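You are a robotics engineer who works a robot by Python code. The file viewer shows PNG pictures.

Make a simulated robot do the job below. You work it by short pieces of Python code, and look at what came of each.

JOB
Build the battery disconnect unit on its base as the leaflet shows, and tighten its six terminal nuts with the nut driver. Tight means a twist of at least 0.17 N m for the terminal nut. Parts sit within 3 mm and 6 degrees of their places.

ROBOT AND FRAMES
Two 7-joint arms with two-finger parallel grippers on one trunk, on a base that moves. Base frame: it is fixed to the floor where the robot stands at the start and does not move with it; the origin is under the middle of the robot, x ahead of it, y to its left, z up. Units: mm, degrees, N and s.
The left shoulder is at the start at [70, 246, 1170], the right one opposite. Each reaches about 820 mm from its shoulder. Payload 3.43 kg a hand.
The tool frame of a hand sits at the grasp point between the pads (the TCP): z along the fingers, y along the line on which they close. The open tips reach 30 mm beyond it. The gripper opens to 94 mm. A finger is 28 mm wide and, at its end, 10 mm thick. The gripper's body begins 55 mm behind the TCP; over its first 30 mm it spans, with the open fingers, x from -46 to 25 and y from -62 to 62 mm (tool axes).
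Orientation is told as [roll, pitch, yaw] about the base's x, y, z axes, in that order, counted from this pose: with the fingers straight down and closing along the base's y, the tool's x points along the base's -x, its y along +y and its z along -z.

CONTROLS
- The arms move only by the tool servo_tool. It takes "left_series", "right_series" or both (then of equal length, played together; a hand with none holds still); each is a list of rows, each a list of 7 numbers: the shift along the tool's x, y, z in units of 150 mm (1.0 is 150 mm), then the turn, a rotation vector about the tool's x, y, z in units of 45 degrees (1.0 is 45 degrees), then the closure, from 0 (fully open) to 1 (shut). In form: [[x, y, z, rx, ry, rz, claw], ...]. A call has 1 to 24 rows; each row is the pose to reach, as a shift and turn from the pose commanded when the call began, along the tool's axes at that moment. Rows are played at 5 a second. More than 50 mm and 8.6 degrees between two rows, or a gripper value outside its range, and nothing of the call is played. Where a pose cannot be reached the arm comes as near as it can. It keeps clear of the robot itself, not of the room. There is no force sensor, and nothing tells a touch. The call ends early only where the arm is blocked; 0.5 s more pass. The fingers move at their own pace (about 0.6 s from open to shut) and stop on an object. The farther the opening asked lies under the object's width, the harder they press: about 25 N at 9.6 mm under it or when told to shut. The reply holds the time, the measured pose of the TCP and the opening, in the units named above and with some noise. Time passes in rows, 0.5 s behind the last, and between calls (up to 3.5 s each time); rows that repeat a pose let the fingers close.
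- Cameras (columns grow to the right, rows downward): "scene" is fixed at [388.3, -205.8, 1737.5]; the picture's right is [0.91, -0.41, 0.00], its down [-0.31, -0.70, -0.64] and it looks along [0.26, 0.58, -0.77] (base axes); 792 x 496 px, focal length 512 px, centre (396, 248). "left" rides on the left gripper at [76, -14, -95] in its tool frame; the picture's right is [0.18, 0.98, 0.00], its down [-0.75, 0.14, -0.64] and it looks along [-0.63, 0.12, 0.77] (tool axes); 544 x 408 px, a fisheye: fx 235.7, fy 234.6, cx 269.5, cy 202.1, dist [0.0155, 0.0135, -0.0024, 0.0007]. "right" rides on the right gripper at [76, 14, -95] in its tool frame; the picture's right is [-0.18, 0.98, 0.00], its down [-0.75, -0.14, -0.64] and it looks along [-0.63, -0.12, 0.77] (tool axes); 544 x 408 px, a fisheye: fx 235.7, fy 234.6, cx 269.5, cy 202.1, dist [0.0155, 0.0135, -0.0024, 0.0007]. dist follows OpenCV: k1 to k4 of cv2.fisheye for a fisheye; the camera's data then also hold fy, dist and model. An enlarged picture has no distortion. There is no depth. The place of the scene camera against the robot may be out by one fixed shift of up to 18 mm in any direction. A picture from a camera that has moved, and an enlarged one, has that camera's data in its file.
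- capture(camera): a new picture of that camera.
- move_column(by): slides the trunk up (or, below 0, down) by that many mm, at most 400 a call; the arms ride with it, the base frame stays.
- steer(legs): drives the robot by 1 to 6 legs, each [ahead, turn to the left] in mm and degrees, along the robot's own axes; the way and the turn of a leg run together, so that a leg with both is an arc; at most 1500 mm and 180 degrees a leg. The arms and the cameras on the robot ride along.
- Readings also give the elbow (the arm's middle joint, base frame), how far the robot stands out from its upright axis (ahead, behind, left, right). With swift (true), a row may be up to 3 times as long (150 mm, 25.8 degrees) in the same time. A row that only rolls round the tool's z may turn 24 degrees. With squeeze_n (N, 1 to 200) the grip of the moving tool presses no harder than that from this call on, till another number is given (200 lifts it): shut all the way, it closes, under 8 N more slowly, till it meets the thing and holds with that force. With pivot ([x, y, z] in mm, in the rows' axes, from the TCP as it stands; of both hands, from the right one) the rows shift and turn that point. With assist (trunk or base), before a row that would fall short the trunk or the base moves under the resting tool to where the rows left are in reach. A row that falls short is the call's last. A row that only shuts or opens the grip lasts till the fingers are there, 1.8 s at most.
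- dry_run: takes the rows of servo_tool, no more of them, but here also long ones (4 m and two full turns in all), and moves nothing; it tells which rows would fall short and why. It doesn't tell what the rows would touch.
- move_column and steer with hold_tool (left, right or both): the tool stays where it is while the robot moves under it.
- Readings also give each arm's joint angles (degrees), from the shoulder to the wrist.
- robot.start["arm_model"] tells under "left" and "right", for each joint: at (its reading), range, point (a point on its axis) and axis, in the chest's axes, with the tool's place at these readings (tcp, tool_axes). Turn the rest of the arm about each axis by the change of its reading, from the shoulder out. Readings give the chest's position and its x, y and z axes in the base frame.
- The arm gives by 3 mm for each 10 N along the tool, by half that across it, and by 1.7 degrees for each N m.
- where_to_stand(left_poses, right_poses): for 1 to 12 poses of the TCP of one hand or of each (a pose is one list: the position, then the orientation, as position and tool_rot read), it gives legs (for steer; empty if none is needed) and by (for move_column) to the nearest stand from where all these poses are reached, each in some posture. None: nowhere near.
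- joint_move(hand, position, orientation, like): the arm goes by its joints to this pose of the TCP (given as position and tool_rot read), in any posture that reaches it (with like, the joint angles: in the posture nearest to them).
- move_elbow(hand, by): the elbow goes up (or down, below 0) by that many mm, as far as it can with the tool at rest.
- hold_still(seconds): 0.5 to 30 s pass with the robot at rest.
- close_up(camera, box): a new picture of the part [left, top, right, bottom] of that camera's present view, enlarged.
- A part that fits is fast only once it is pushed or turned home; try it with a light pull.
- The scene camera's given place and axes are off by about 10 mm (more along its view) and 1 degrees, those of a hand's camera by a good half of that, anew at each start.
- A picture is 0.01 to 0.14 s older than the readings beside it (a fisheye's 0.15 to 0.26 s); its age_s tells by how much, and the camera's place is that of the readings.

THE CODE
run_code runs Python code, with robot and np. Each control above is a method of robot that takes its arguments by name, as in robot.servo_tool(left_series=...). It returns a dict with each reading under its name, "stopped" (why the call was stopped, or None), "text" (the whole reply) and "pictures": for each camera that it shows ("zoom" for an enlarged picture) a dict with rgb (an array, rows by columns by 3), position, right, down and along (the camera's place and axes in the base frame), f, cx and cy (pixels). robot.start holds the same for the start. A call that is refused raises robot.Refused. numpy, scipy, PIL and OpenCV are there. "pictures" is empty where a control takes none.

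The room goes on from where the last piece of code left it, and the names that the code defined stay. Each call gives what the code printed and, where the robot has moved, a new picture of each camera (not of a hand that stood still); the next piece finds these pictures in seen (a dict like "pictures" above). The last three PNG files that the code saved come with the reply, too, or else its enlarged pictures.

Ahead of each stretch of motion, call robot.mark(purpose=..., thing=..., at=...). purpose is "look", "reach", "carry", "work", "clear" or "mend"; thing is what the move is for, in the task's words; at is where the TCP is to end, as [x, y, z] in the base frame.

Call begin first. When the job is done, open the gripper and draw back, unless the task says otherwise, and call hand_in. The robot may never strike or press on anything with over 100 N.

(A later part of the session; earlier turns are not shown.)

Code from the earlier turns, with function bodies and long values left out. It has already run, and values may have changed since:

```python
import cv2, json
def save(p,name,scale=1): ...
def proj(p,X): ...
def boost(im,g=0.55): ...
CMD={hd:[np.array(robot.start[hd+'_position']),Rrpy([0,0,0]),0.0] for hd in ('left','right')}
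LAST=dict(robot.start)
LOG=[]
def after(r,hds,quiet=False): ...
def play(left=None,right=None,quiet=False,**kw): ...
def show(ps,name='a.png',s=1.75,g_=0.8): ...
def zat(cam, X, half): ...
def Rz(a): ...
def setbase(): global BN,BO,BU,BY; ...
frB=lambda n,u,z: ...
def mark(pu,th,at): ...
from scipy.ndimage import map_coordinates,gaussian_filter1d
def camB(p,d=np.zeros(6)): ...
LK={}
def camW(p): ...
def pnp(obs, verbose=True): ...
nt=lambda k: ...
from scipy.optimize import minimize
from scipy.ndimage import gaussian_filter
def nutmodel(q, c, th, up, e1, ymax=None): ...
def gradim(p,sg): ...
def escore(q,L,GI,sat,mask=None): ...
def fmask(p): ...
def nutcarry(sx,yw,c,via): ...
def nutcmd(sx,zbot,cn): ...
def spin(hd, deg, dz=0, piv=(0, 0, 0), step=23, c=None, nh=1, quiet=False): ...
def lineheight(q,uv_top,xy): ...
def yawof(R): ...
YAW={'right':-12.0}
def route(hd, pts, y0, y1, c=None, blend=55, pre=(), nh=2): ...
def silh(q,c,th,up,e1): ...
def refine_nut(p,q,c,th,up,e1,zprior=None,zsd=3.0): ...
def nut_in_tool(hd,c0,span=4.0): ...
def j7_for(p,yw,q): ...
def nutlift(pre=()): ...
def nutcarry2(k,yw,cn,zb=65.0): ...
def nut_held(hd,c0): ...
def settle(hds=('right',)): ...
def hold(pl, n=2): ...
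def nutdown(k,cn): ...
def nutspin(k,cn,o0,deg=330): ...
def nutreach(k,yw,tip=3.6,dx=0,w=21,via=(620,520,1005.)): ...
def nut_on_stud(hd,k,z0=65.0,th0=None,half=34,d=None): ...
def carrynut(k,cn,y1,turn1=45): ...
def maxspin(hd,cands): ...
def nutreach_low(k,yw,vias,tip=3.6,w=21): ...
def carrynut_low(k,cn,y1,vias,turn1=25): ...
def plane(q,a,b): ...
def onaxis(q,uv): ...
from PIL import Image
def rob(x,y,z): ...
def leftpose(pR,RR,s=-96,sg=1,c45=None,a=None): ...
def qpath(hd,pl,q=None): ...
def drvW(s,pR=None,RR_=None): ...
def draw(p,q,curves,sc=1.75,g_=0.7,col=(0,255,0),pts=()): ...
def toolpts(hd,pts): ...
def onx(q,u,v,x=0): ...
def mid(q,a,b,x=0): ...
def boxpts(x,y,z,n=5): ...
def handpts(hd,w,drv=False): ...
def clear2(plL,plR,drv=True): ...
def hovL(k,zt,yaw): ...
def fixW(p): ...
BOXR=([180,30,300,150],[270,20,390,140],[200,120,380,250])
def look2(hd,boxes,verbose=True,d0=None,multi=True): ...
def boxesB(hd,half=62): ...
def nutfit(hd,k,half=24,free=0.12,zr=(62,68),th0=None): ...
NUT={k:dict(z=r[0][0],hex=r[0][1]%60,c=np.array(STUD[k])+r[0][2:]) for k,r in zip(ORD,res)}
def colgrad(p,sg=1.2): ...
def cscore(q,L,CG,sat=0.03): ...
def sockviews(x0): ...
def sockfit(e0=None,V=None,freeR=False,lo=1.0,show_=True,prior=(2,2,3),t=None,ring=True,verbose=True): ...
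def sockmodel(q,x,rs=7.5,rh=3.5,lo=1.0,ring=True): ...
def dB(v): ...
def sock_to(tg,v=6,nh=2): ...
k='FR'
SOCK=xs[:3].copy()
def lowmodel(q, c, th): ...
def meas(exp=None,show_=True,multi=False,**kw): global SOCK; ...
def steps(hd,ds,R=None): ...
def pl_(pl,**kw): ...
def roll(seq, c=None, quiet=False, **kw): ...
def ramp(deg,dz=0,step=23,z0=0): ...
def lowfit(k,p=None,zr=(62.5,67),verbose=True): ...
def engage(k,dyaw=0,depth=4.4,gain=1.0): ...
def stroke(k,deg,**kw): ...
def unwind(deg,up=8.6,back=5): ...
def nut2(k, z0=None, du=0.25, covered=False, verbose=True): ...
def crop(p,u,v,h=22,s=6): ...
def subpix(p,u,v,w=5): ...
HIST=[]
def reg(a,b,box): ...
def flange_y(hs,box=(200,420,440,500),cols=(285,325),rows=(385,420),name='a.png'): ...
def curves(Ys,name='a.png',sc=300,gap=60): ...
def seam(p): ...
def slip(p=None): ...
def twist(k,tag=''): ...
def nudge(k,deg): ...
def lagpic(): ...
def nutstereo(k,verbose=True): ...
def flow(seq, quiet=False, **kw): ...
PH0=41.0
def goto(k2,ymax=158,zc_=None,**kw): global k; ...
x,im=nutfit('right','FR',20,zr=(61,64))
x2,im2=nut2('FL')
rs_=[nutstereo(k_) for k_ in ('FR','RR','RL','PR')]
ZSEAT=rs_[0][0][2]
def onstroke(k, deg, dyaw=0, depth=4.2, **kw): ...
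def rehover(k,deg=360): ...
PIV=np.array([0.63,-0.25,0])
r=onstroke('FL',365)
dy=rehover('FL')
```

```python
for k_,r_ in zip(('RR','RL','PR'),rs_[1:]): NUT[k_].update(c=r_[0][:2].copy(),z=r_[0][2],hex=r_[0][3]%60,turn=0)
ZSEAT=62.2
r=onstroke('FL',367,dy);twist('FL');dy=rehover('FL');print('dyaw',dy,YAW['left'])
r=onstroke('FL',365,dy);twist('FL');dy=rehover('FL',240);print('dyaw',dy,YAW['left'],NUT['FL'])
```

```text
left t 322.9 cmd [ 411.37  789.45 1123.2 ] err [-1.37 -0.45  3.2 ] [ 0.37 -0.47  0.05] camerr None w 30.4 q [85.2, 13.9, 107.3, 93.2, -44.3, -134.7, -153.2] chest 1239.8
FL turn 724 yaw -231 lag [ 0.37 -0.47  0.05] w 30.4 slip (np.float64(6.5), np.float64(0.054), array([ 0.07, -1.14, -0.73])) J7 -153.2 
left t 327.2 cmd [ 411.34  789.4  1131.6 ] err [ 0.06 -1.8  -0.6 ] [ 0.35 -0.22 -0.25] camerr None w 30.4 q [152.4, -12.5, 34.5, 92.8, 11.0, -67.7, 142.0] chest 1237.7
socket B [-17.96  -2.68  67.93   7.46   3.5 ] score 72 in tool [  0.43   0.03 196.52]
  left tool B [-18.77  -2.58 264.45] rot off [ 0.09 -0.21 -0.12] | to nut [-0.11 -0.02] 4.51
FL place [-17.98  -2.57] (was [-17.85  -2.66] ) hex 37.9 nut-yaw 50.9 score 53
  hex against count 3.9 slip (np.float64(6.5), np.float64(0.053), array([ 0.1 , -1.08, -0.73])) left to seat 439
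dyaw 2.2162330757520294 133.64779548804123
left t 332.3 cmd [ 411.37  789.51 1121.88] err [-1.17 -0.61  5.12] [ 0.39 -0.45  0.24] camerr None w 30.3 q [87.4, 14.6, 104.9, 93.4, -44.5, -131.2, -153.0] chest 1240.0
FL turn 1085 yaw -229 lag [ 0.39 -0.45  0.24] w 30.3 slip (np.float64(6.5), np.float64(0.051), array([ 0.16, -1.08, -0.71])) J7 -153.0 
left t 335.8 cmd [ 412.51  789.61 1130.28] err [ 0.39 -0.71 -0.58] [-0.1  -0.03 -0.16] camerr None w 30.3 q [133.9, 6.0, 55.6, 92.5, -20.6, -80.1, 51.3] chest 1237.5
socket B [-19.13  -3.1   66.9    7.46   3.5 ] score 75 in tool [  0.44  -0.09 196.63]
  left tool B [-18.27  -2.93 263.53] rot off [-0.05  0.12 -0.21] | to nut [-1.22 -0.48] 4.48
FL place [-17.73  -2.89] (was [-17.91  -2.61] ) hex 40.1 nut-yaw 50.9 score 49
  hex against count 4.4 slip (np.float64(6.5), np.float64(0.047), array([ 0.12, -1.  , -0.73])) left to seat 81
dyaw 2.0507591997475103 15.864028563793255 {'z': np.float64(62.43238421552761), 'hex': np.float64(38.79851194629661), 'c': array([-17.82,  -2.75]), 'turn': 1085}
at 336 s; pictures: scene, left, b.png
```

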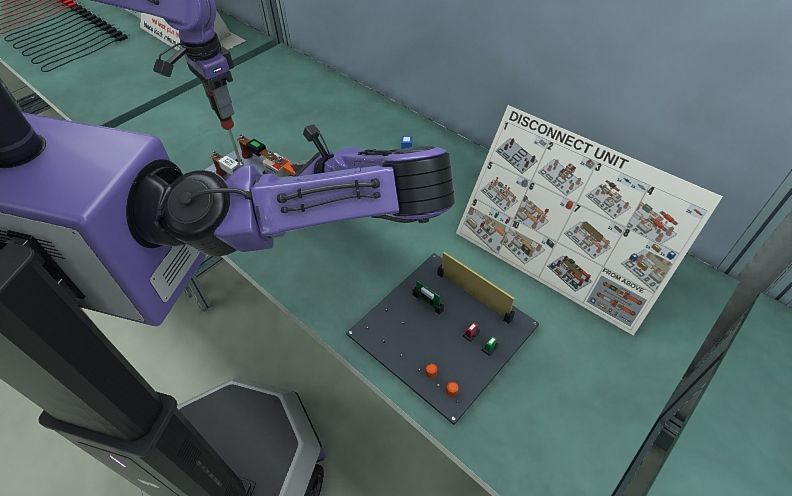

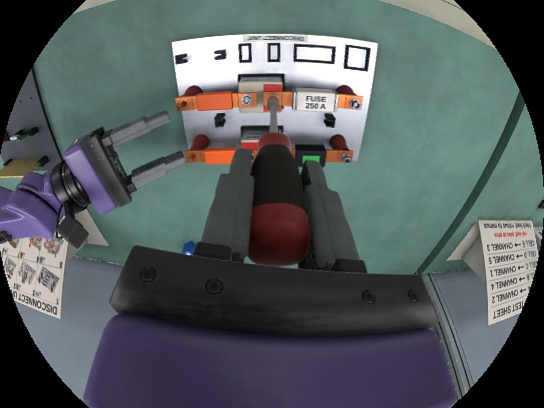

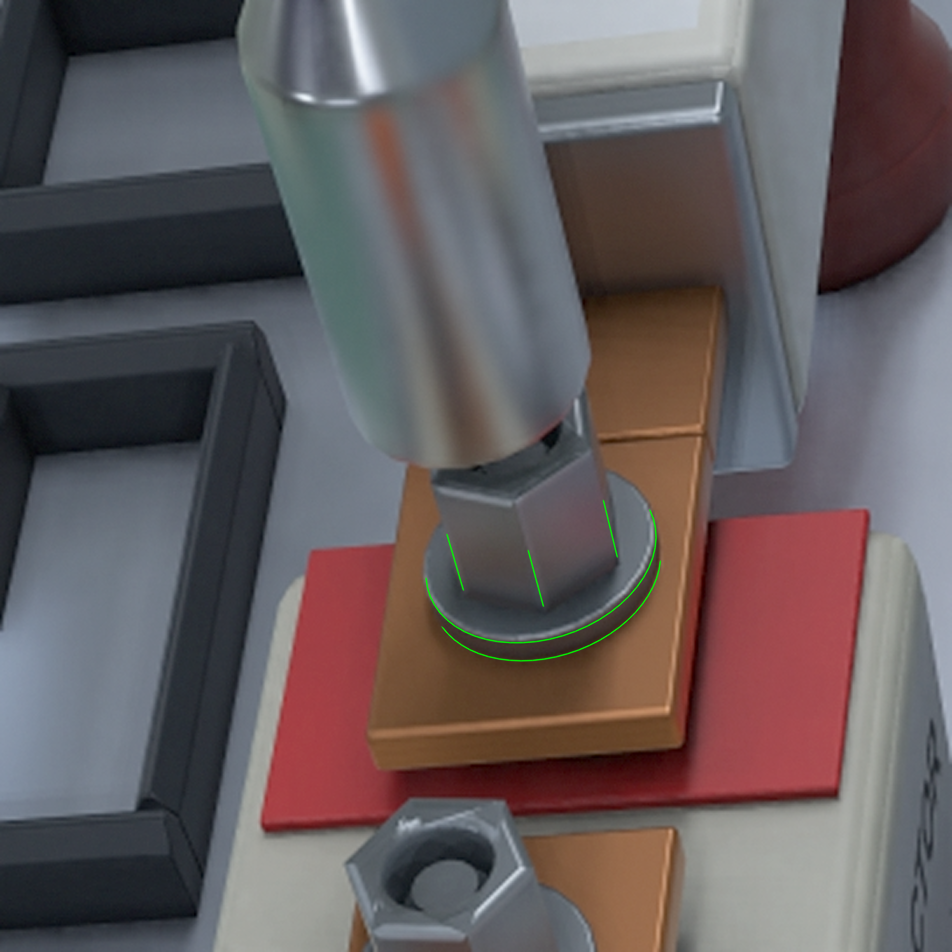

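```python
show([h['p'] for h in HIST[-3:]],'a.png',s=1.15,g_=0.6)
for l in LOG[-8:]: print(l[0],(l[4]-l[2]).round(1),l[7])
print(LAST['right_position'],LAST['trunk travel left (down, up)'])
```

```text
317.7 [-0.1 -0.5 -1.3] [104.4, 453.1, 1237.3]
318.2 [-0.1 -0.7 -1.2] [104.4, 453.0, 1237.3]
322.9 [-1.4 -0.5  3.2] [102.6, 453.4, 1239.8]
327.2 [ 0.1 -1.8 -0.6] [103.7, 454.1, 1237.7]
327.7 [ 0.2 -1.8 -0.5] [103.8, 454.0, 1237.7]
332.3 [-1.2 -0.6  5.1] [102.9, 453.3, 1240.0]
335.8 [ 0.4 -0.7 -0.6] [103.3, 454.6, 1237.5]
336.3 [ 0.1 -0.8 -0.4] [103.3, 454.5, 1237.5]
[510.8, 673.5, 975.6] [-817.0, 23.0]
at 336 s; pictures: a.png
```

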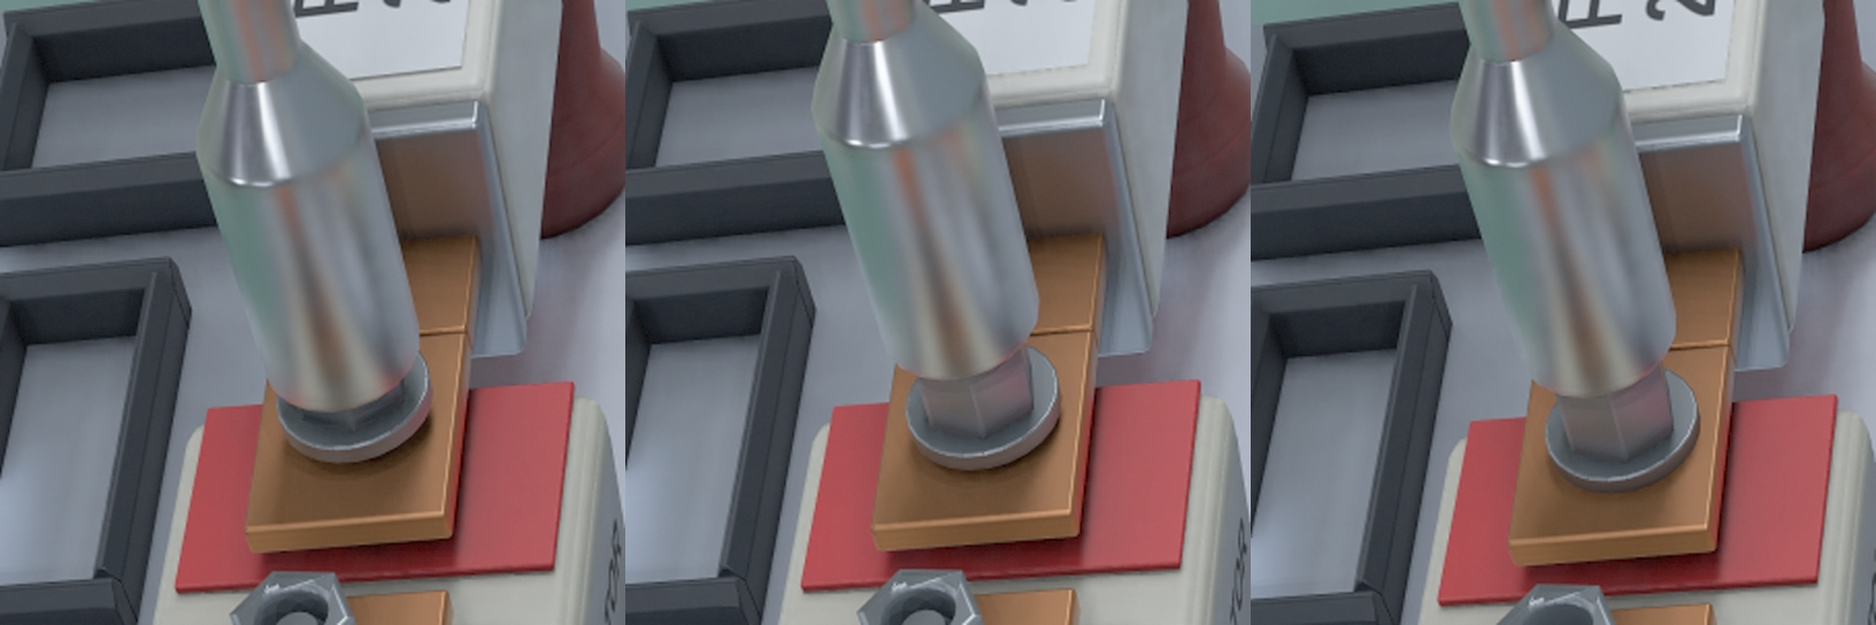

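```python
def seatsock(k,dy):
    engage(k,dy,depth=4.0);settle(('left',));meas(show_=False);return SOCK[2]<NUT[k]['z']-2.6
ok=seatsock('FL',dy);print(ok)
def fy(k,p,z):
    # height of the flange's rim in the close view, from the colour edge along its near arc
    look2('right',BOXR,False,LK['right']['d'],False);q=camB(fixW(p),LK['right']['d']);c=np.array([*NUT[k]['c'],0]);v=q['position']-c;az=np.arctan2(v[1],v[0])+np.linspace(-0.6,0.6,25)
    zs=z-8.45+np.arange(-0.9,0.91,0.02);X=c+np.stack([7.3*np.cos(az)[None]+0*zs[:,None],7.3*np.sin(az)[None]+0*zs[:,None],zs[:,None]+0*az[None]],-1);uv=proj(q,X)
    a=p['rgb'].astype(float);prof=map_coordinates(gaussian_filter(np.log(a[...,2]+8),0.7),[uv[...,1],uv[...,0]],order=1).mean(1);d=np.gradient(gaussian_filter(prof,3));i=int(np.clip(np.argmax(d),8,len(d)-9));w=np.maximum(d[i-8:i+9],0)**2
    return float((zs[i-8:i+9]*w).sum()/w.sum()+8.45)
def state(k):
    s,l=twist(k);z=fy(k,HIST[-1]['p'],NUT[k]['z']+0.3);HIST[-1]['z']=z;print('   rim z',round(z,3),'errz',round(LAST['left_position'][2]-CMD['left'][0][2],1));return s,l,z
def nudge(k,deg,sink=True):
    dz=-deg/360*sink;r=roll([(deg/2,dz/2),(deg,dz)] if deg<=46 else ramp(deg,dz),quiet=True);NUT[k]['turn']+=deg;NUT[k]['z']+=dz;return state(k)
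if ok:
    state('FL');nudge('FL',80)
show([h['p'] for h in HIST[-2:]],'a.png',s=1.5,g_=0.6)
```

```text
left t 338.1 cmd [ 413.52  790.51 1121.81] err [ 0.58 -1.71  0.09] [-0.19 -0.06 -0.11] camerr None w 30.3 q [133.5, 5.4, 54.5, 92.4, -20.7, -78.6, 52.5] chest 1237.5
  zs [64.6 62.  59.4 58.4]
socket B [-17.74  -2.62  58.48   7.46   3.5 ] score 80 in tool [  0.31   0.   196.59]
  left tool B [-16.93  -2.2  255.07] rot off [-0.14  0.15 -0.03] | to nut [0.08 0.13] -3.96
True
FL turn 1085 yaw 18 lag [ 0.    0.   -0.11] w 30.3 slip (np.float64(6.5), np.float64(0.047), array([ 0.13, -1.02, -0.73])) J7 52.6 
   rim z 62.627 errz 0.5
FL turn 1165 yaw -62 lag [ 0.18 -0.13  0.69] w 30.4 slip (np.float64(6.5), np.float64(0.042), array([ 0.1 , -0.86, -0.7 ])) J7 -11.5 
   rim z 62.585 errz -0.1
at 341 s; pictures: scene, left, a.png
```

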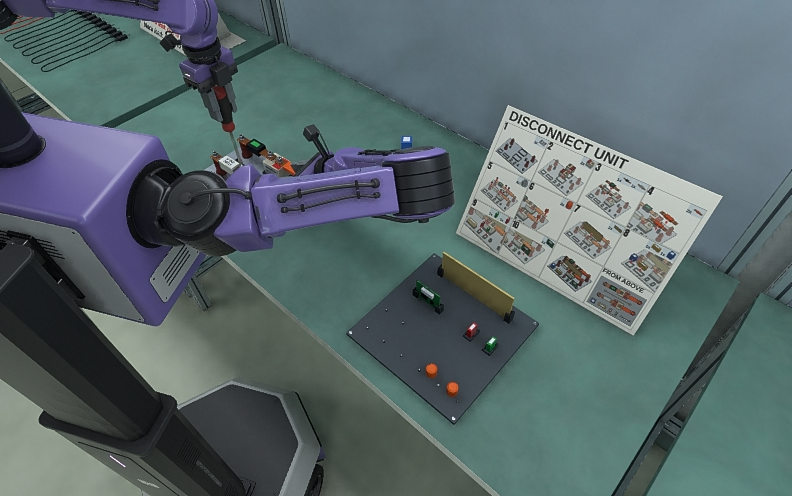

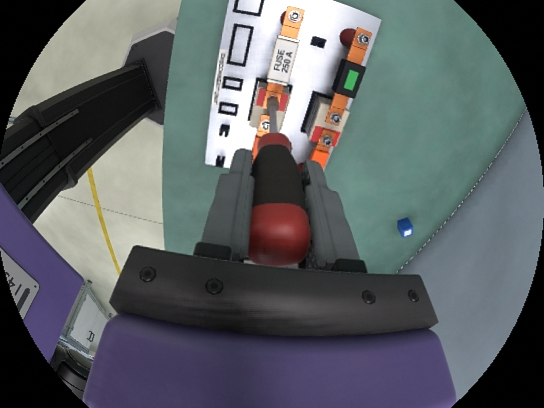

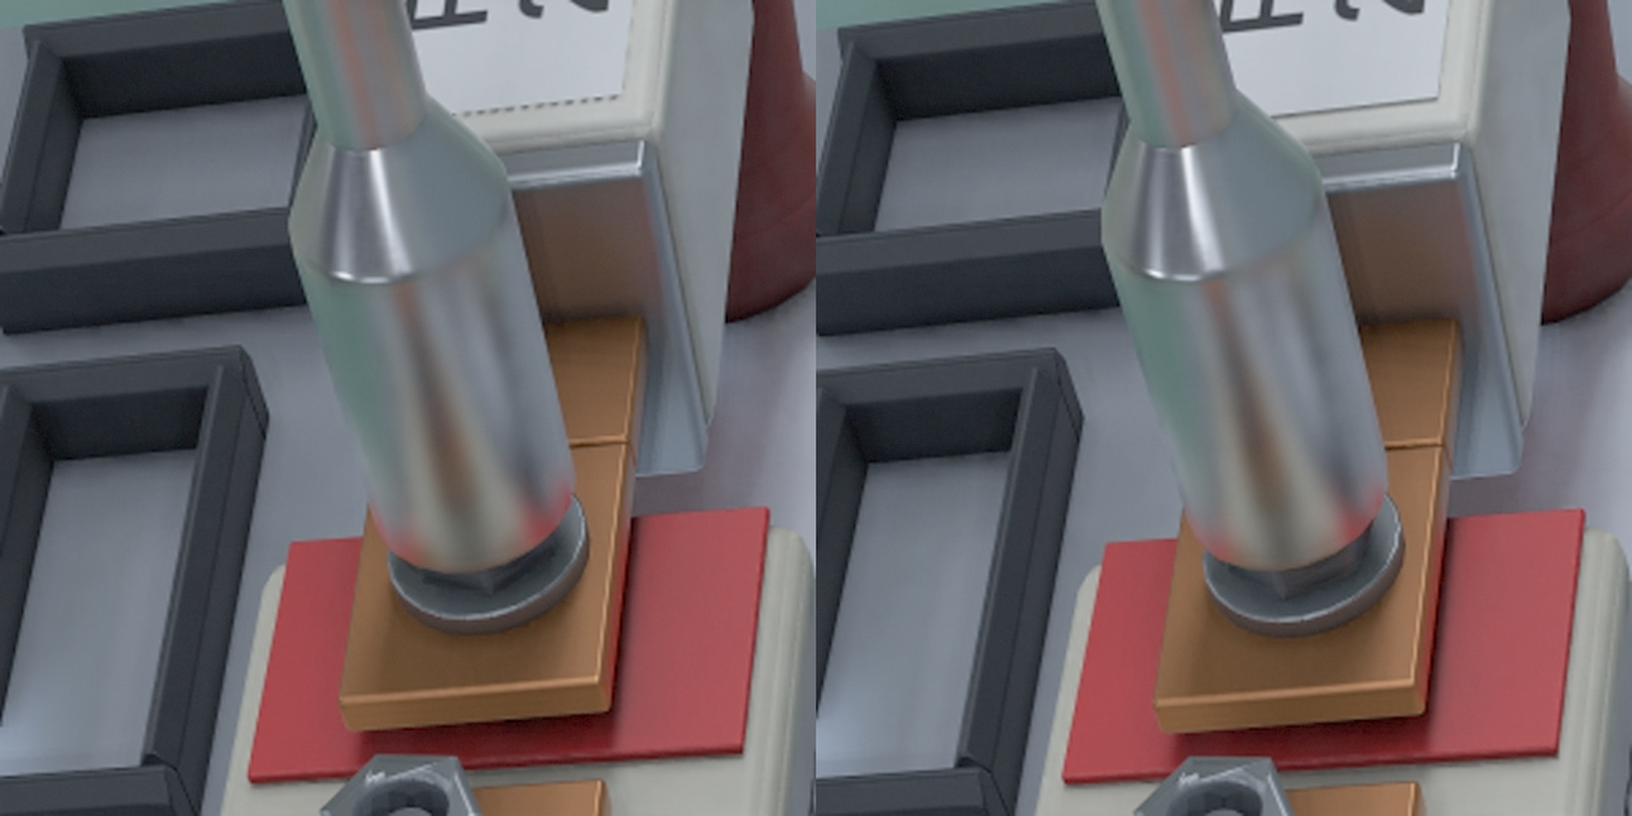

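```python
settle(('left',));state('FL');print(lagpic());meas(show_=False)
```

```text
FL turn 1165 yaw -62 lag [ 0.27 -0.08  0.68] w 30.4 slip (np.float64(6.5), np.float64(0.043), array([ 0.1 , -0.87, -0.7 ])) J7 -11.5 
   rim z 62.606 errz -0.2
[ 0.26 -0.15  0.85]
socket B [-17.83  -2.54  58.71   7.46   3.5 ] score 80 in tool [ -0.26  -0.95 196.84]
  left tool B [-17.39  -3.14 255.55] rot off [ 0.26 -0.15  0.85] | to nut [-0.01  0.21] -3.5
at 341 s; pictures: scene, 1349_zoom.png, 1351_zoom.png, 1352_zoom.png
```

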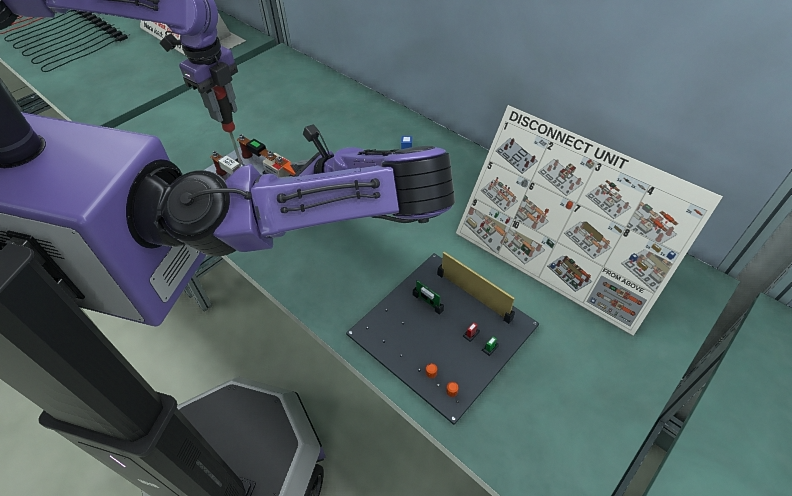

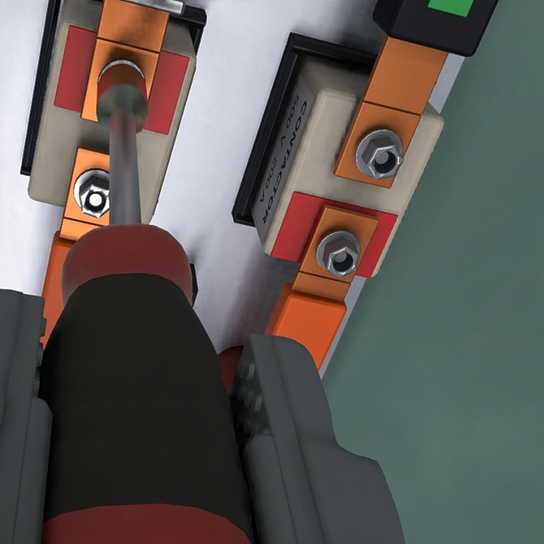

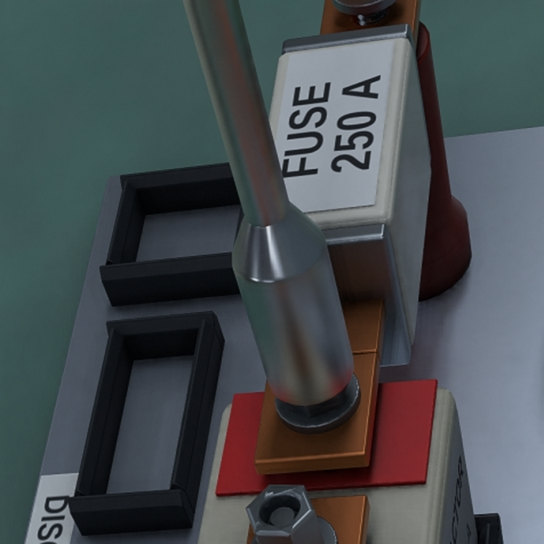

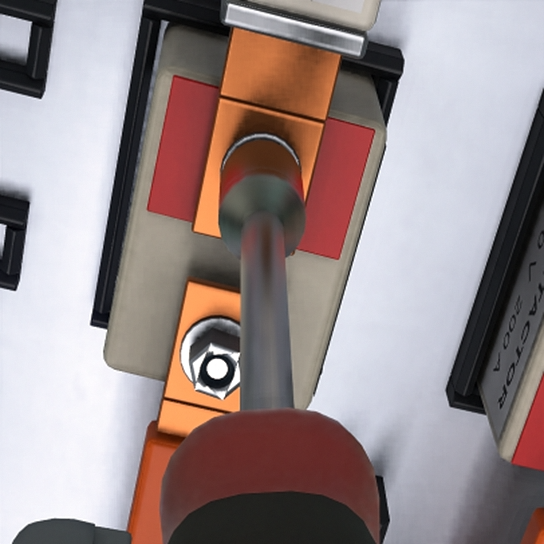

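```python
NUT['FL'].update(done=True,seat=1100,z=62.4);ZSEAT=62.4
def allow(r): return [v for k_,v in r.items() if 'left joints allow' in k_]
def flow(seq,quiet=False,**kw):
    p,R,c=CMD['left'];rows=[[float(v) for v in R.T@dB(d)/150]+[0.,0.,float(a/45),float(c)] for a,d in seq];piv=[float(a) for a in PIV]
    r=robot.servo_tool(left_series=rows,pivot=piv,**kw)
    a,d=seq[-1];R1=R@Rz(a);CMD['left']=[p+R@PIV+dB(d)-R1@PIV,R1,c];YAW['left']-=a;after(r,['left'],quiet)
    if r['stopped']: raise RuntimeError('stopped')
    return r
def goto(k2,ymax=158,zc_=None,**kw):
    global k
    sl=slip()[0];y=(NUT[k2]['hex']-(PH0+sl)+BY);y=ymax-(ymax-y)%60;turn=YAW['left']-y
    zt=NUT[k2]['z']+4.0;zc_=zt if zc_ is None else zc_;up=zc_-SOCK[2];d=NUT[k2]['c']-SOCK[:2]
    seq=[(-2.5,[0,0,3]),(-3,[0,0,8.5]),(-3,[0,0,up])]
    n=max(int(np.ceil(abs(turn+3)/23)),int(np.ceil(np.linalg.norm(d)/30)))+1;s=np.ones(n);s[0]=s[-1]=0.5;s=np.cumsum(s)/s.sum()
    seq+=[(-3+(turn+3)*a,[*(d*a),up+(zt-zc_)*np.clip((a-0.85)/0.15,0,1)]) for a in s]
    print('to',k2,'yaw',round(y,1),'slip',sl,'rows',len(seq));mark('carry','terminal nut',CMD['left'][0]+dB(seq[-1][1]));r=flow(seq,swift=True,**kw);print(allow(r));settle(('left',));k=k2;return r
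TIP=np.array([0.1,-0.4,196.6]);PIV=np.array([0.1,-0.4,0])
r=goto('PF',165,76);meas();print(slip(),LAST['left_gripper_width']);x2,im2=nut2('PF');Image.fromarray(im2).save('b.png');print(NUT['PF'])
```

```text
to PF yaw 158.0 slip 6.5 rows 14
left t 344.5 cmd [ 364.3   885.77 1132.76] err [-1.3  -0.47 -0.56] [ 0.22  0.02 -0.25] camerr None w 30.3 q [153.1, -8.1, 20.7, 95.1, 15.2, -66.7, 149.7] chest 1238.4
[[360.0, -30.0]]
socket B [-18.85 105.85  69.17   7.46   3.5 ] score 70 in tool [ -0.43  -0.51 196.56]
  left tool B [-19.19 105.26 265.73] rot off [-0.02 -0.07 -0.18] | to nut [-0.87  0.29] 3.3
(np.float64(6.5), np.float64(0.046), array([ 0.14, -0.86, -0.69])) 30.3
PF place [-17.88 105.28] (was [-17.98 105.55] ) hex 58.8 nut-yaw 47.5 score 49
{'z': np.float64(65.87678354594118), 'hex': np.float64(58.834574053665165), 'c': array([-17.98, 105.55]), 'turn': 0}
at 345 s; pictures: scene, left, a.png, b.png
```

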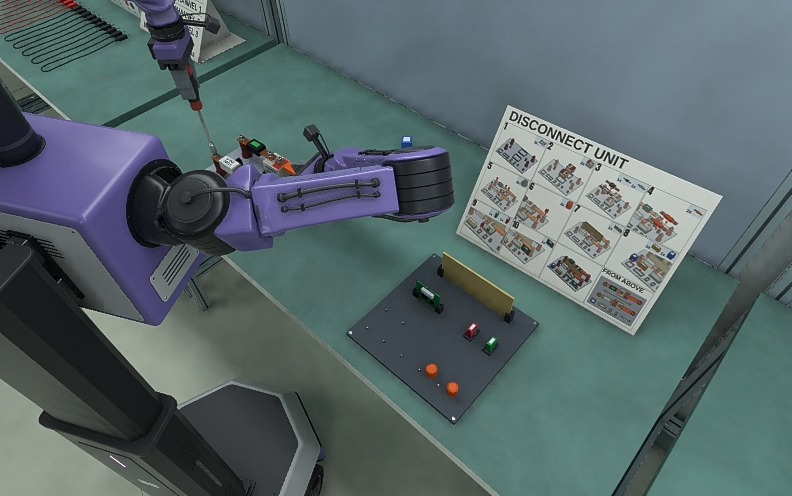

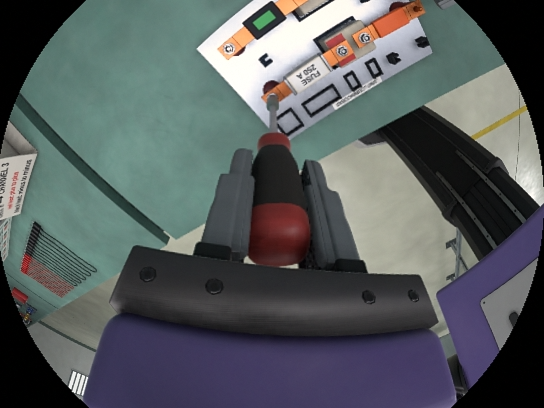

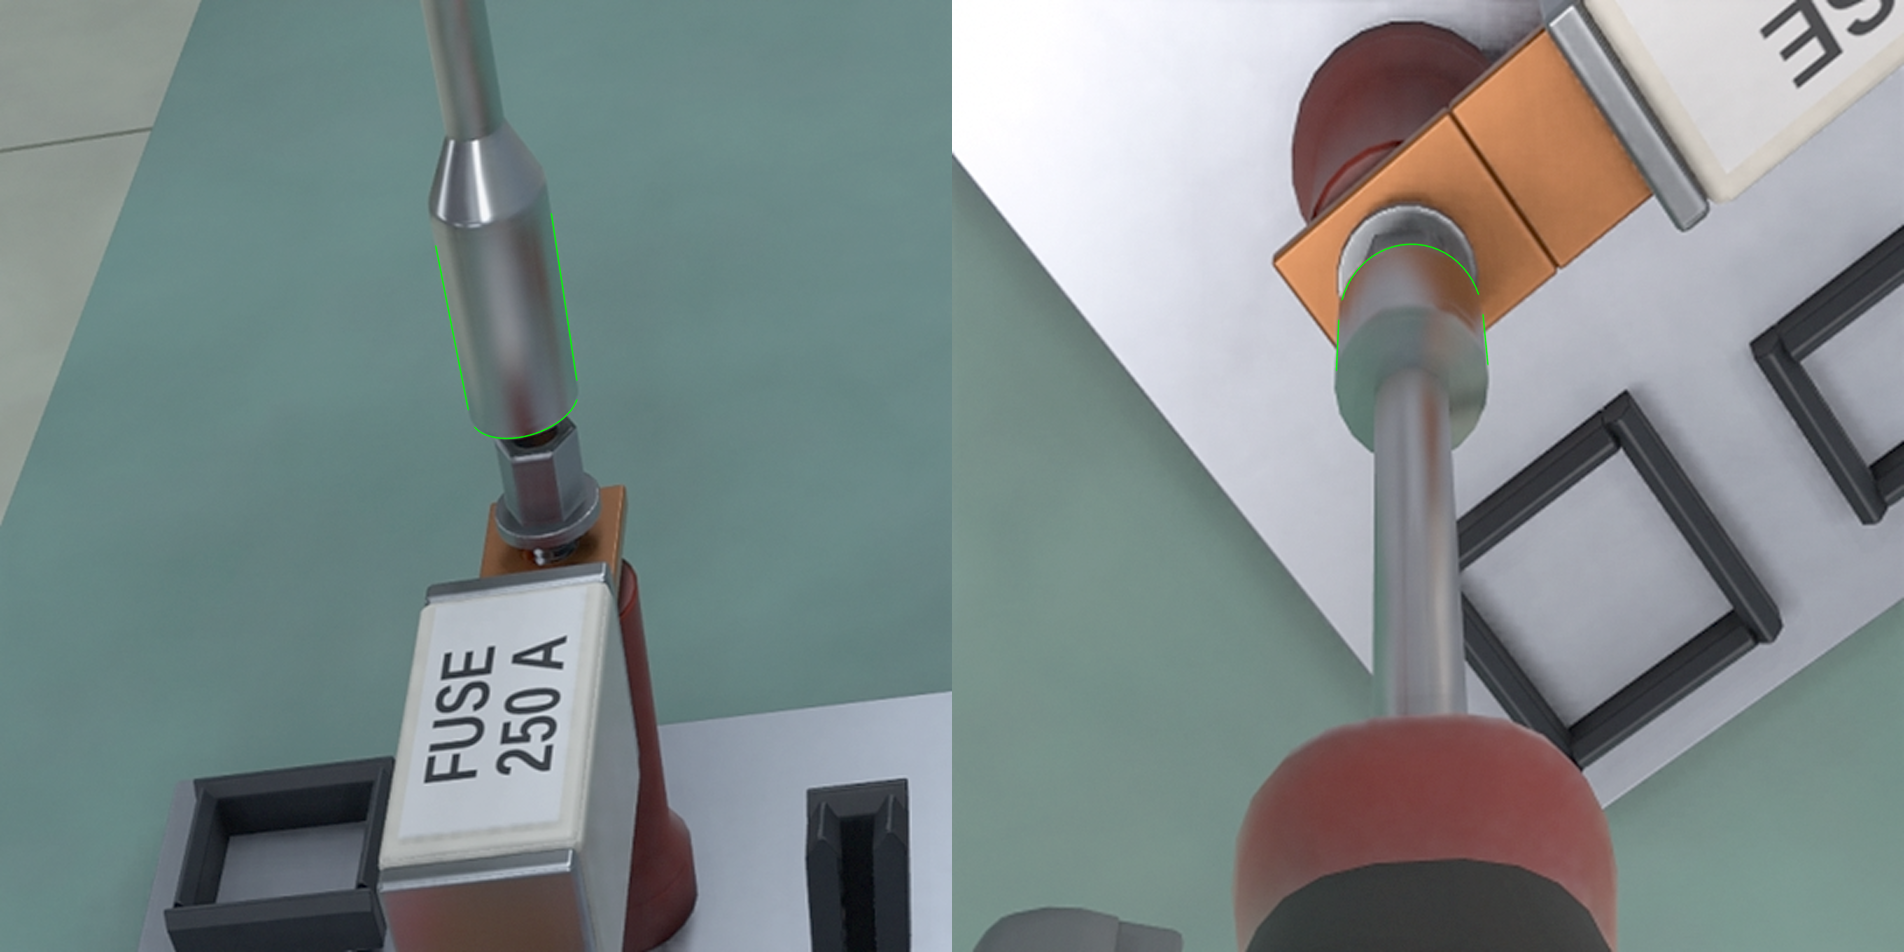

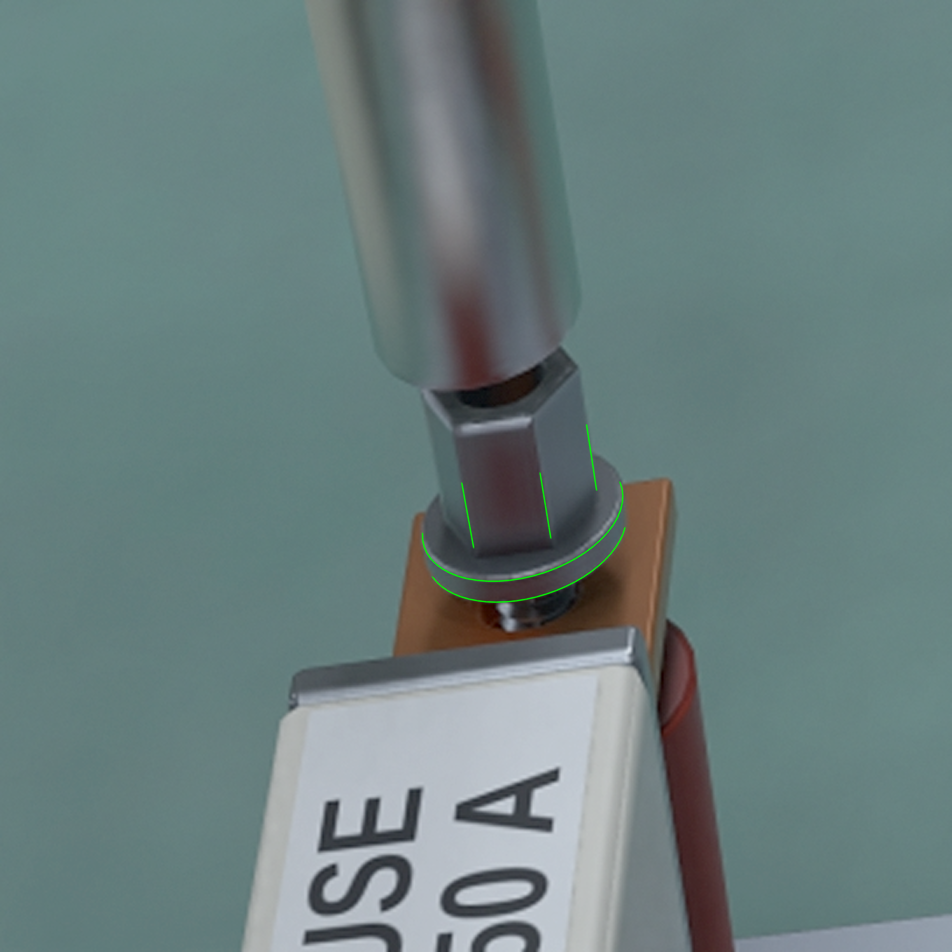

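```python
NUT['PF']['c']=np.array([-17.95,105.4]);TIP=np.array([-0.4,-0.5,196.6]);PIV=np.array([-0.4,-0.5,0])
def rehover(k,deg=360):
    global TIP,PIV
    r=unwind(deg,up=8.2);meas(show_=False);x,im=nut2(k);sl=slip()
    TIP=LK['left']['R'].T@(SOCK-LK['left']['t']);PIV=TIP*[1,1,0]
    dh=(x[2]-NUT[k]['hex']+30)%60-30;print('  hex against count',round(dh,1),'slip',sl[0],'left to seat',round((NUT[k]['z']-ZSEAT)*360))
    if k[0]!='P': NUT[k]['c']=0.5*NUT[k]['c']+0.5*x[:2]
    NUT[k]['hex']=(NUT[k]['hex']+0.6*dh)%60;NUT[k]['z']+=0.6*dh/360;Image.fromarray(im).save('b.png')
    return ((NUT[k]['hex']-(YAW['left']-BY)-(PH0+sl[0]))+30)%60-30
def errz(): return round(LAST['left_position'][2]-CMD['left'][0][2],1)
def cycle(k,dy,deg=364,back=360):
    assert abs(dy)<9,dy
    engage(k,dy,depth=4.0);e0=errz()
    tx=robot.dry_run(left_series=[[0,0,0,0,0,deg/45*a,1] for a in np.linspace(0,1,17)[1:]])['text'];assert 'every row' in tx,tx
    mark('work','terminal nut',CMD['left'][0]+[0,0,-deg/360]);r=roll(ramp(deg,-deg/360),quiet=True)
    t=deg-3;NUT[k]['z']-=t/360;NUT[k]['turn']+=t;NUT[k]['hex']=(NUT[k]['hex']-t)%60
    s,l=twist(k,f'errz on {e0} end {errz()}')
    if l>0.45 or back is None: return None
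    return rehover(k,back)
dy=0
for i in range(3):
    dy=cycle('PF',dy,364,360 if i<2 else 300)
    if dy is None: break
print(dy,YAW['left'],NUT['PF'])
show([h['p'] for h in HIST[-3:]],'a.png',s=1.15,g_=0.6)
```

```text
left t 346.2 cmd [ 365.31  885.78 1125.46] err [ 0.39 -0.88  3.54] [ 0.35  0.07 -0.35] camerr None w 30.3 q [152.3, -8.5, 20.6, 94.5, 15.1, -66.5, 149.6] chest 1237.7
  zs [68.1 65.5 62.9 61.9]
PF turn 361 yaw -206 lag [-0.22 -0.   -0.05] w 30.3 slip (np.float64(6.0), np.float64(0.041), array([ 0.1 , -0.79, -0.67])) J7 -149.9 errz on 3.5 end -0.2
left t 354.8 cmd [ 365.32  885.78 1132.65] err [-0.42 -0.38 -0.55] [ 0.19 -0.07 -0.25] camerr None w 30.3 q [153.2, -9.3, 20.0, 94.7, 16.8, -66.8, 149.7] chest 1237.8
socket B [-17.51 105.27  68.88   7.46   3.5 ] score 72 in tool [ -0.44  -0.72 196.56]
  left tool B [-18.01 104.6  265.44] rot off [-0.04 -0.08 -0.06] | to nut [ 0.44 -0.13] 4.0
PF place [-17.94 105.38] (was [-17.95 105.4 ] ) hex 56.2 nut-yaw 43.9 score 52
  hex against count -1.6 slip 6.0 left to seat 891
left t 356.3 cmd [ 364.87  885.7  1124.64] err [-0.67 -0.7   3.46] [ 0.2  -0.3   0.03] camerr None w 30.3 q [152.7, -8.8, 20.1, 94.9, 15.9, -65.9, 147.4] chest 1238.5
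  zs [67.1 64.5 61.9 60.9]
PF turn 722 yaw -208 lag [ 0.09 -0.05  0.03] w 30.2 slip (np.float64(5.5), np.float64(0.038), array([ 0.04, -0.63, -0.66])) J7 -151.2 errz on 3.5 end -1.2
left t 364.6 cmd [ 364.89  885.7  1131.83] err [-1.49 -0.9  -0.83] [ 0.42 -0.28 -0.27] camerr None w 30.0 q [153.7, -9.9, 19.5, 95.2, 17.5, -66.2, 147.3] chest 1237.2
socket B [-16.8  106.67  67.59   7.46   3.5 ] score 72 in tool [ -0.54  -0.84 196.72]
  left tool B [-18.14 105.29 264.3 ] rot off [ 0.12 -0.31 -0.16] | to nut [1.15 1.27] 3.72
PF place [-18.05 105.34] (was [-17.95 105.4 ] ) hex 55.4 nut-yaw 44.6 score 53
  hex against count -0.4 slip 5.5 left to seat 529
left t 366.2 cmd [ 364.43  884.05 1124.11] err [-0.33 -1.35  4.19] [ 0.18 -0.08 -0.02] camerr None w 30.0 q [153.0, -9.7, 19.7, 95.1, 17.1, -66.0, 146.1] chest 1237.1
  zs [66.1 63.5 60.9 59.9]
PF turn 1083 yaw -208 lag [ 0.35 -0.19  0.18] w 30.1 slip (np.float64(5.5), np.float64(0.04), array([ 0.08, -0.66, -0.72])) J7 -151.9 errz on 4.2 end 4.4
left t 374.9 cmd [ 363.51  884.4  1131.3 ] err [-0.71 -0.9  -1.2 ] [ 0.12 -0.19 -0.12] camerr None w 30.1 q [148.3, 2.3, 29.6, 95.4, -1.0, -68.7, 100.9] chest 1237.4
socket B [-19.09 104.98  67.63   7.46   3.5 ] score 73 in tool [ -0.19  -0.43 197.11]
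  left tool B [-19.75 105.72 264.74] rot off [-0.22 -0.06 -0.05] | to nut [-1.14 -0.42] 4.76
PF place [-17.97 105.65] (was [-17.95 105.4 ] ) hex 5.3 nut-yaw 55.2 score 47
  hex against count 10.7 slip 5.5 left to seat 167
4.4141110363111125 96.72032511699629 {'z': np.float64(62.88284906339228), 'hex': np.float64(1.0181603360632465), 'c': array([-17.95, 105.4 ]), 'turn': 1083}
at 375 s; pictures: scene, left, b.png, a.png
```

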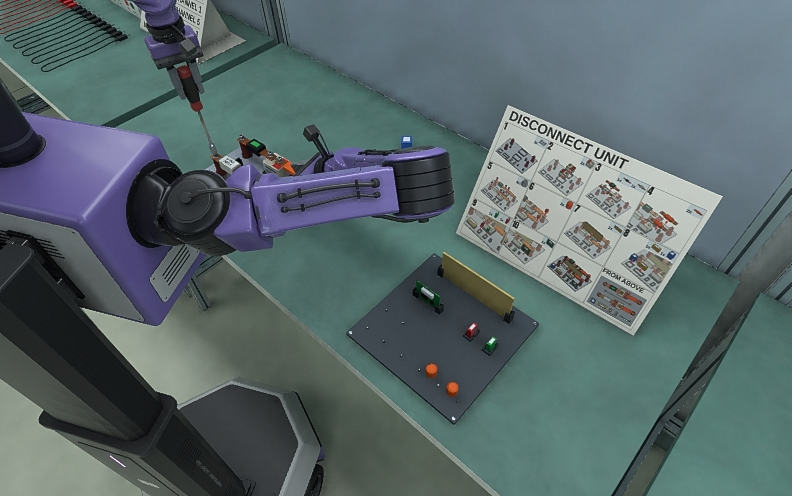

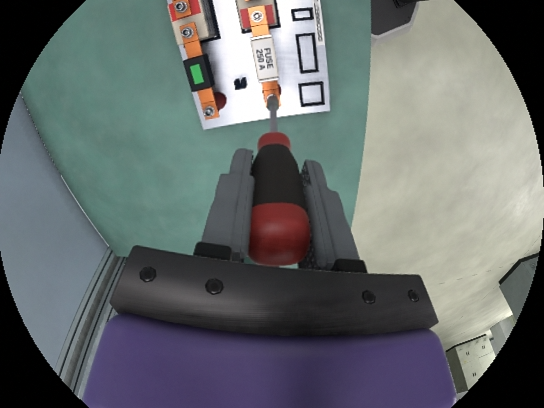

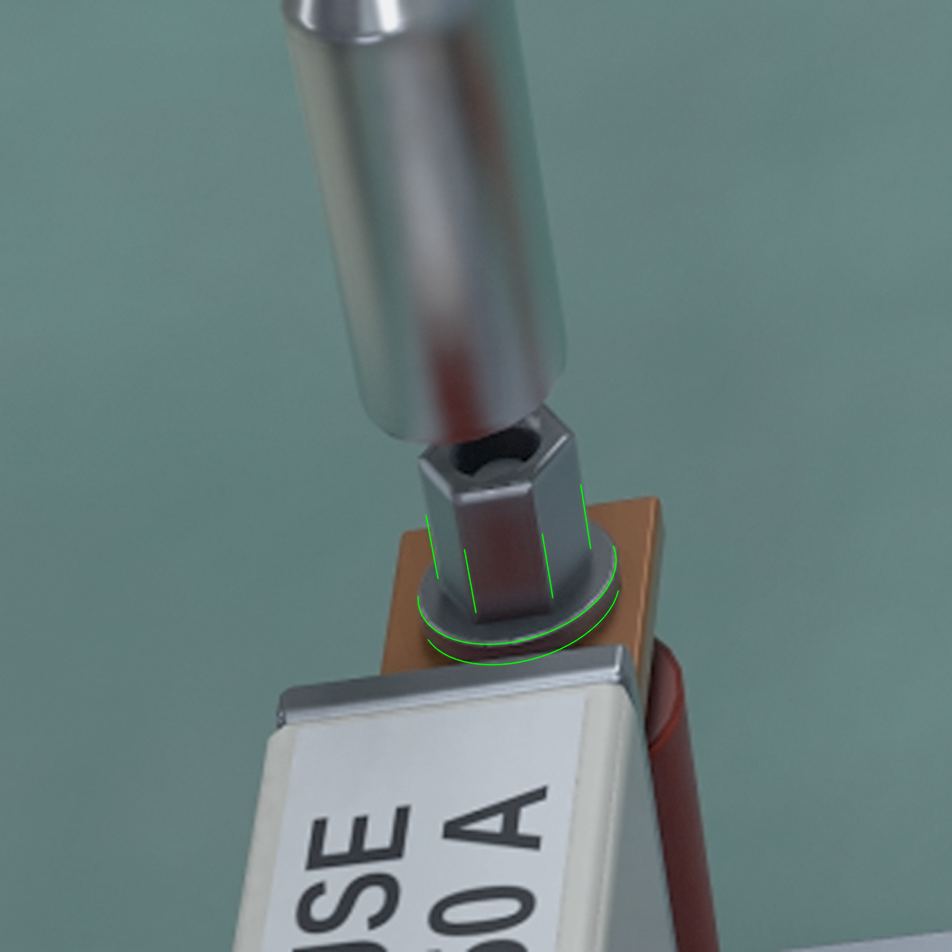

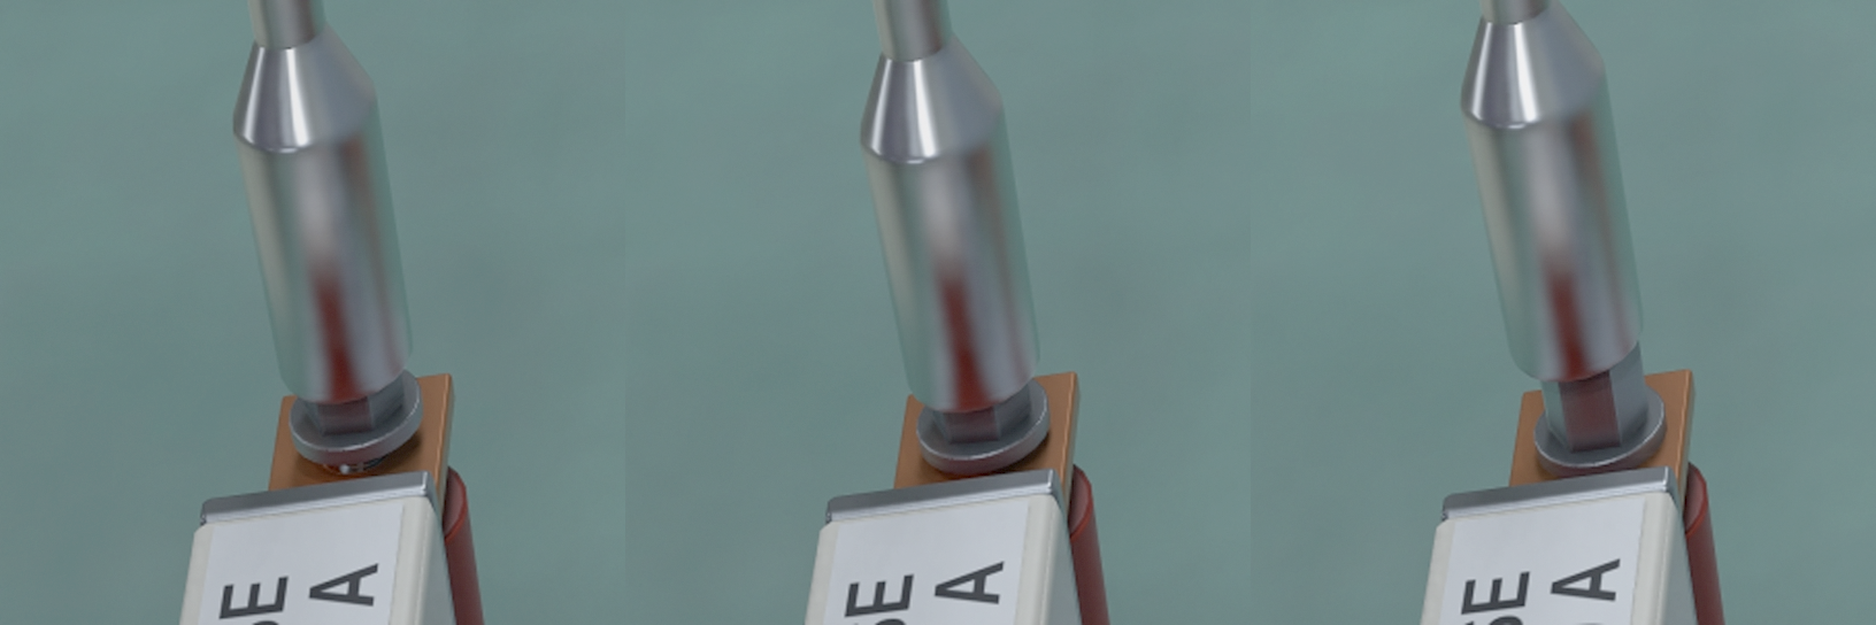

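```python
PH0=39.0;NUT['PF']['hex']=4.5;NUT['PF']['z']=62.9
def phase(k): return ((NUT[k]['hex']-(YAW['left']-BY)-(PH0+slip()[0]))+30)%60-30
def near(k):
    dy=phase(k);e=NUT[k]['c']-SOCK[:2];dz=NUT[k]['z']+1.9-SOCK[2];n=2 if abs(dy)>8 else 1
    mark('work','terminal nut',CMD['left'][0]+dB([*e,dz]));flow([(-dy*(i+1)/n,[*(e*(i+1)/n),dz*(i+1)/n]) for i in range(n)],quiet=True);settle(('left',));meas(show_=False)
def puton(k,depth=4.0):
    e=NUT[k]['c']-SOCK[:2];z0=SOCK[2];z1=NUT[k]['z']-depth
    zs=[z0-2.6,z1] if np.linalg.norm(e)<0.3 else [z0-0.3,z0-3,z1]
    mark('work','terminal nut',CMD['left'][0]+dB([*e,z1-z0]));play(left=steps('left',[[*e,z-z0] for z in zs]));settle(('left',));meas(show_=False);return SOCK[2]<NUT[k]['z']-2.4
near('PF');x,im=nut2('PF');ok=puton('PF');print(ok)
p=zat('right',frB(*NUT['PF']['c'],66),16);save(boost(p['rgb'],0.6),'a.png',1.5)
```

```text
socket B [-18.08 105.39  65.38   7.46   3.5 ] score 75 in tool [ -0.22  -0.42 197.06]
  left tool B [-18.57 105.99 262.44] rot off [-0.22 -0.01 -0.16] | to nut [-0.13 -0.01] 2.48
PF place [-17.97 105.5 ] (was [-17.95 105.4 ] ) hex 5.3 nut-yaw 45.3 score 46
left t 377.6 cmd [ 364.5   885.29 1121.99] err [-1.5  -1.79  4.61] [ 0.32 -0.01 -0.32] camerr None w 30.1 q [148.8, -0.4, 27.4, 95.1, 2.1, -67.3, 107.8] chest 1238.0
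socket B [-18.39 104.87  63.08   7.46   3.5 ] score 76 in tool [ -0.26  -0.37 197.21]
  left tool B [-18.98 105.02 260.28] rot off [-0.1  -0.05 -0.21] | to nut [-0.44 -0.53] 0.18
False
at 378 s; pictures: scene, left, a.png
```

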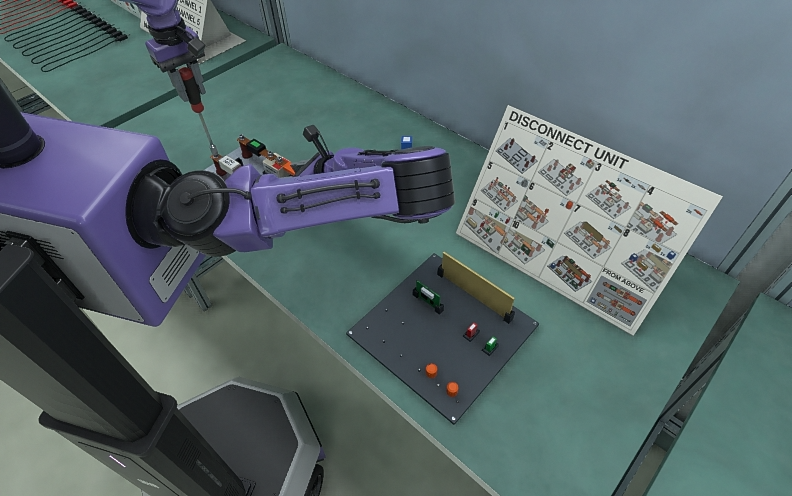

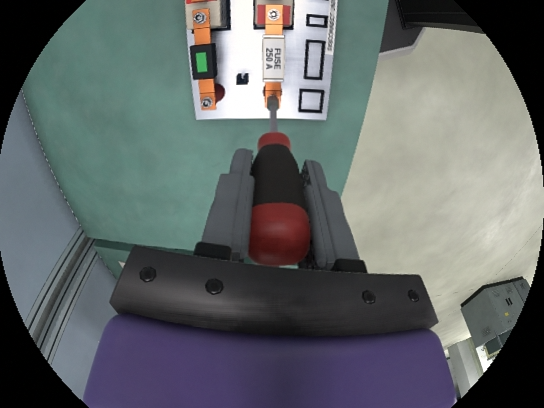

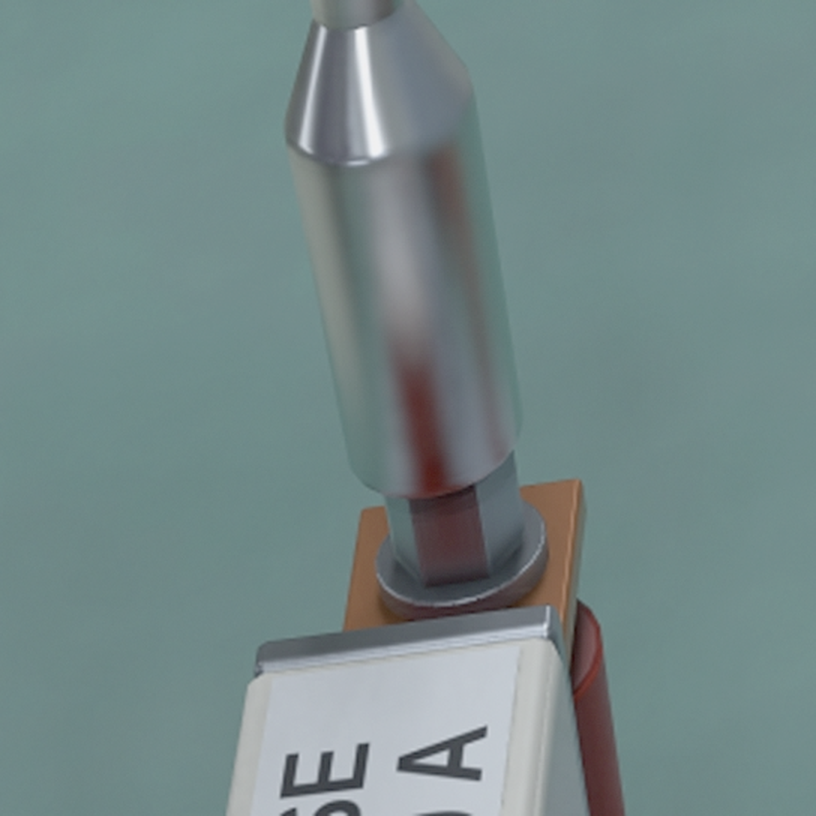

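```python
def jiggle(k,gain=1.6):
    e=(NUT[k]['c']-SOCK[:2]);e=e*gain;up=max(errz()-0.6,2.5)
    mark('mend','terminal nut',CMD['left'][0]+dB([*e,0]));play(left=steps('left',[[*e,up],[*e,up-2.5],[*e,0]]));settle(('left',));meas(show_=False);return SOCK[2]<NUT[k]['z']-2.4
ok=jiggle('PF');print(ok)
p=zat('right',frB(*NUT['PF']['c'],66),16);save(boost(p['rgb'],0.6),'a.png',1.5)
```

```text
left t 379.0 cmd [ 364.74  886.37 1121.99] err [-1.44 -0.97  4.81] [ 0.12 -0.07 -0.42] camerr None w 30.1 q [148.6, -0.3, 27.3, 94.7, 2.4, -67.7, 107.7] chest 1237.9
socket B [-18.35 104.91  63.08   7.46   3.5 ] score 75 in tool [ -0.25  -0.31 197.21]
  left tool B [-18.28 105.61 260.28] rot off [-0.26  0.12 -0.21] | to nut [-0.4  -0.49] 0.18
False
at 379 s; pictures: scene, a.png
```

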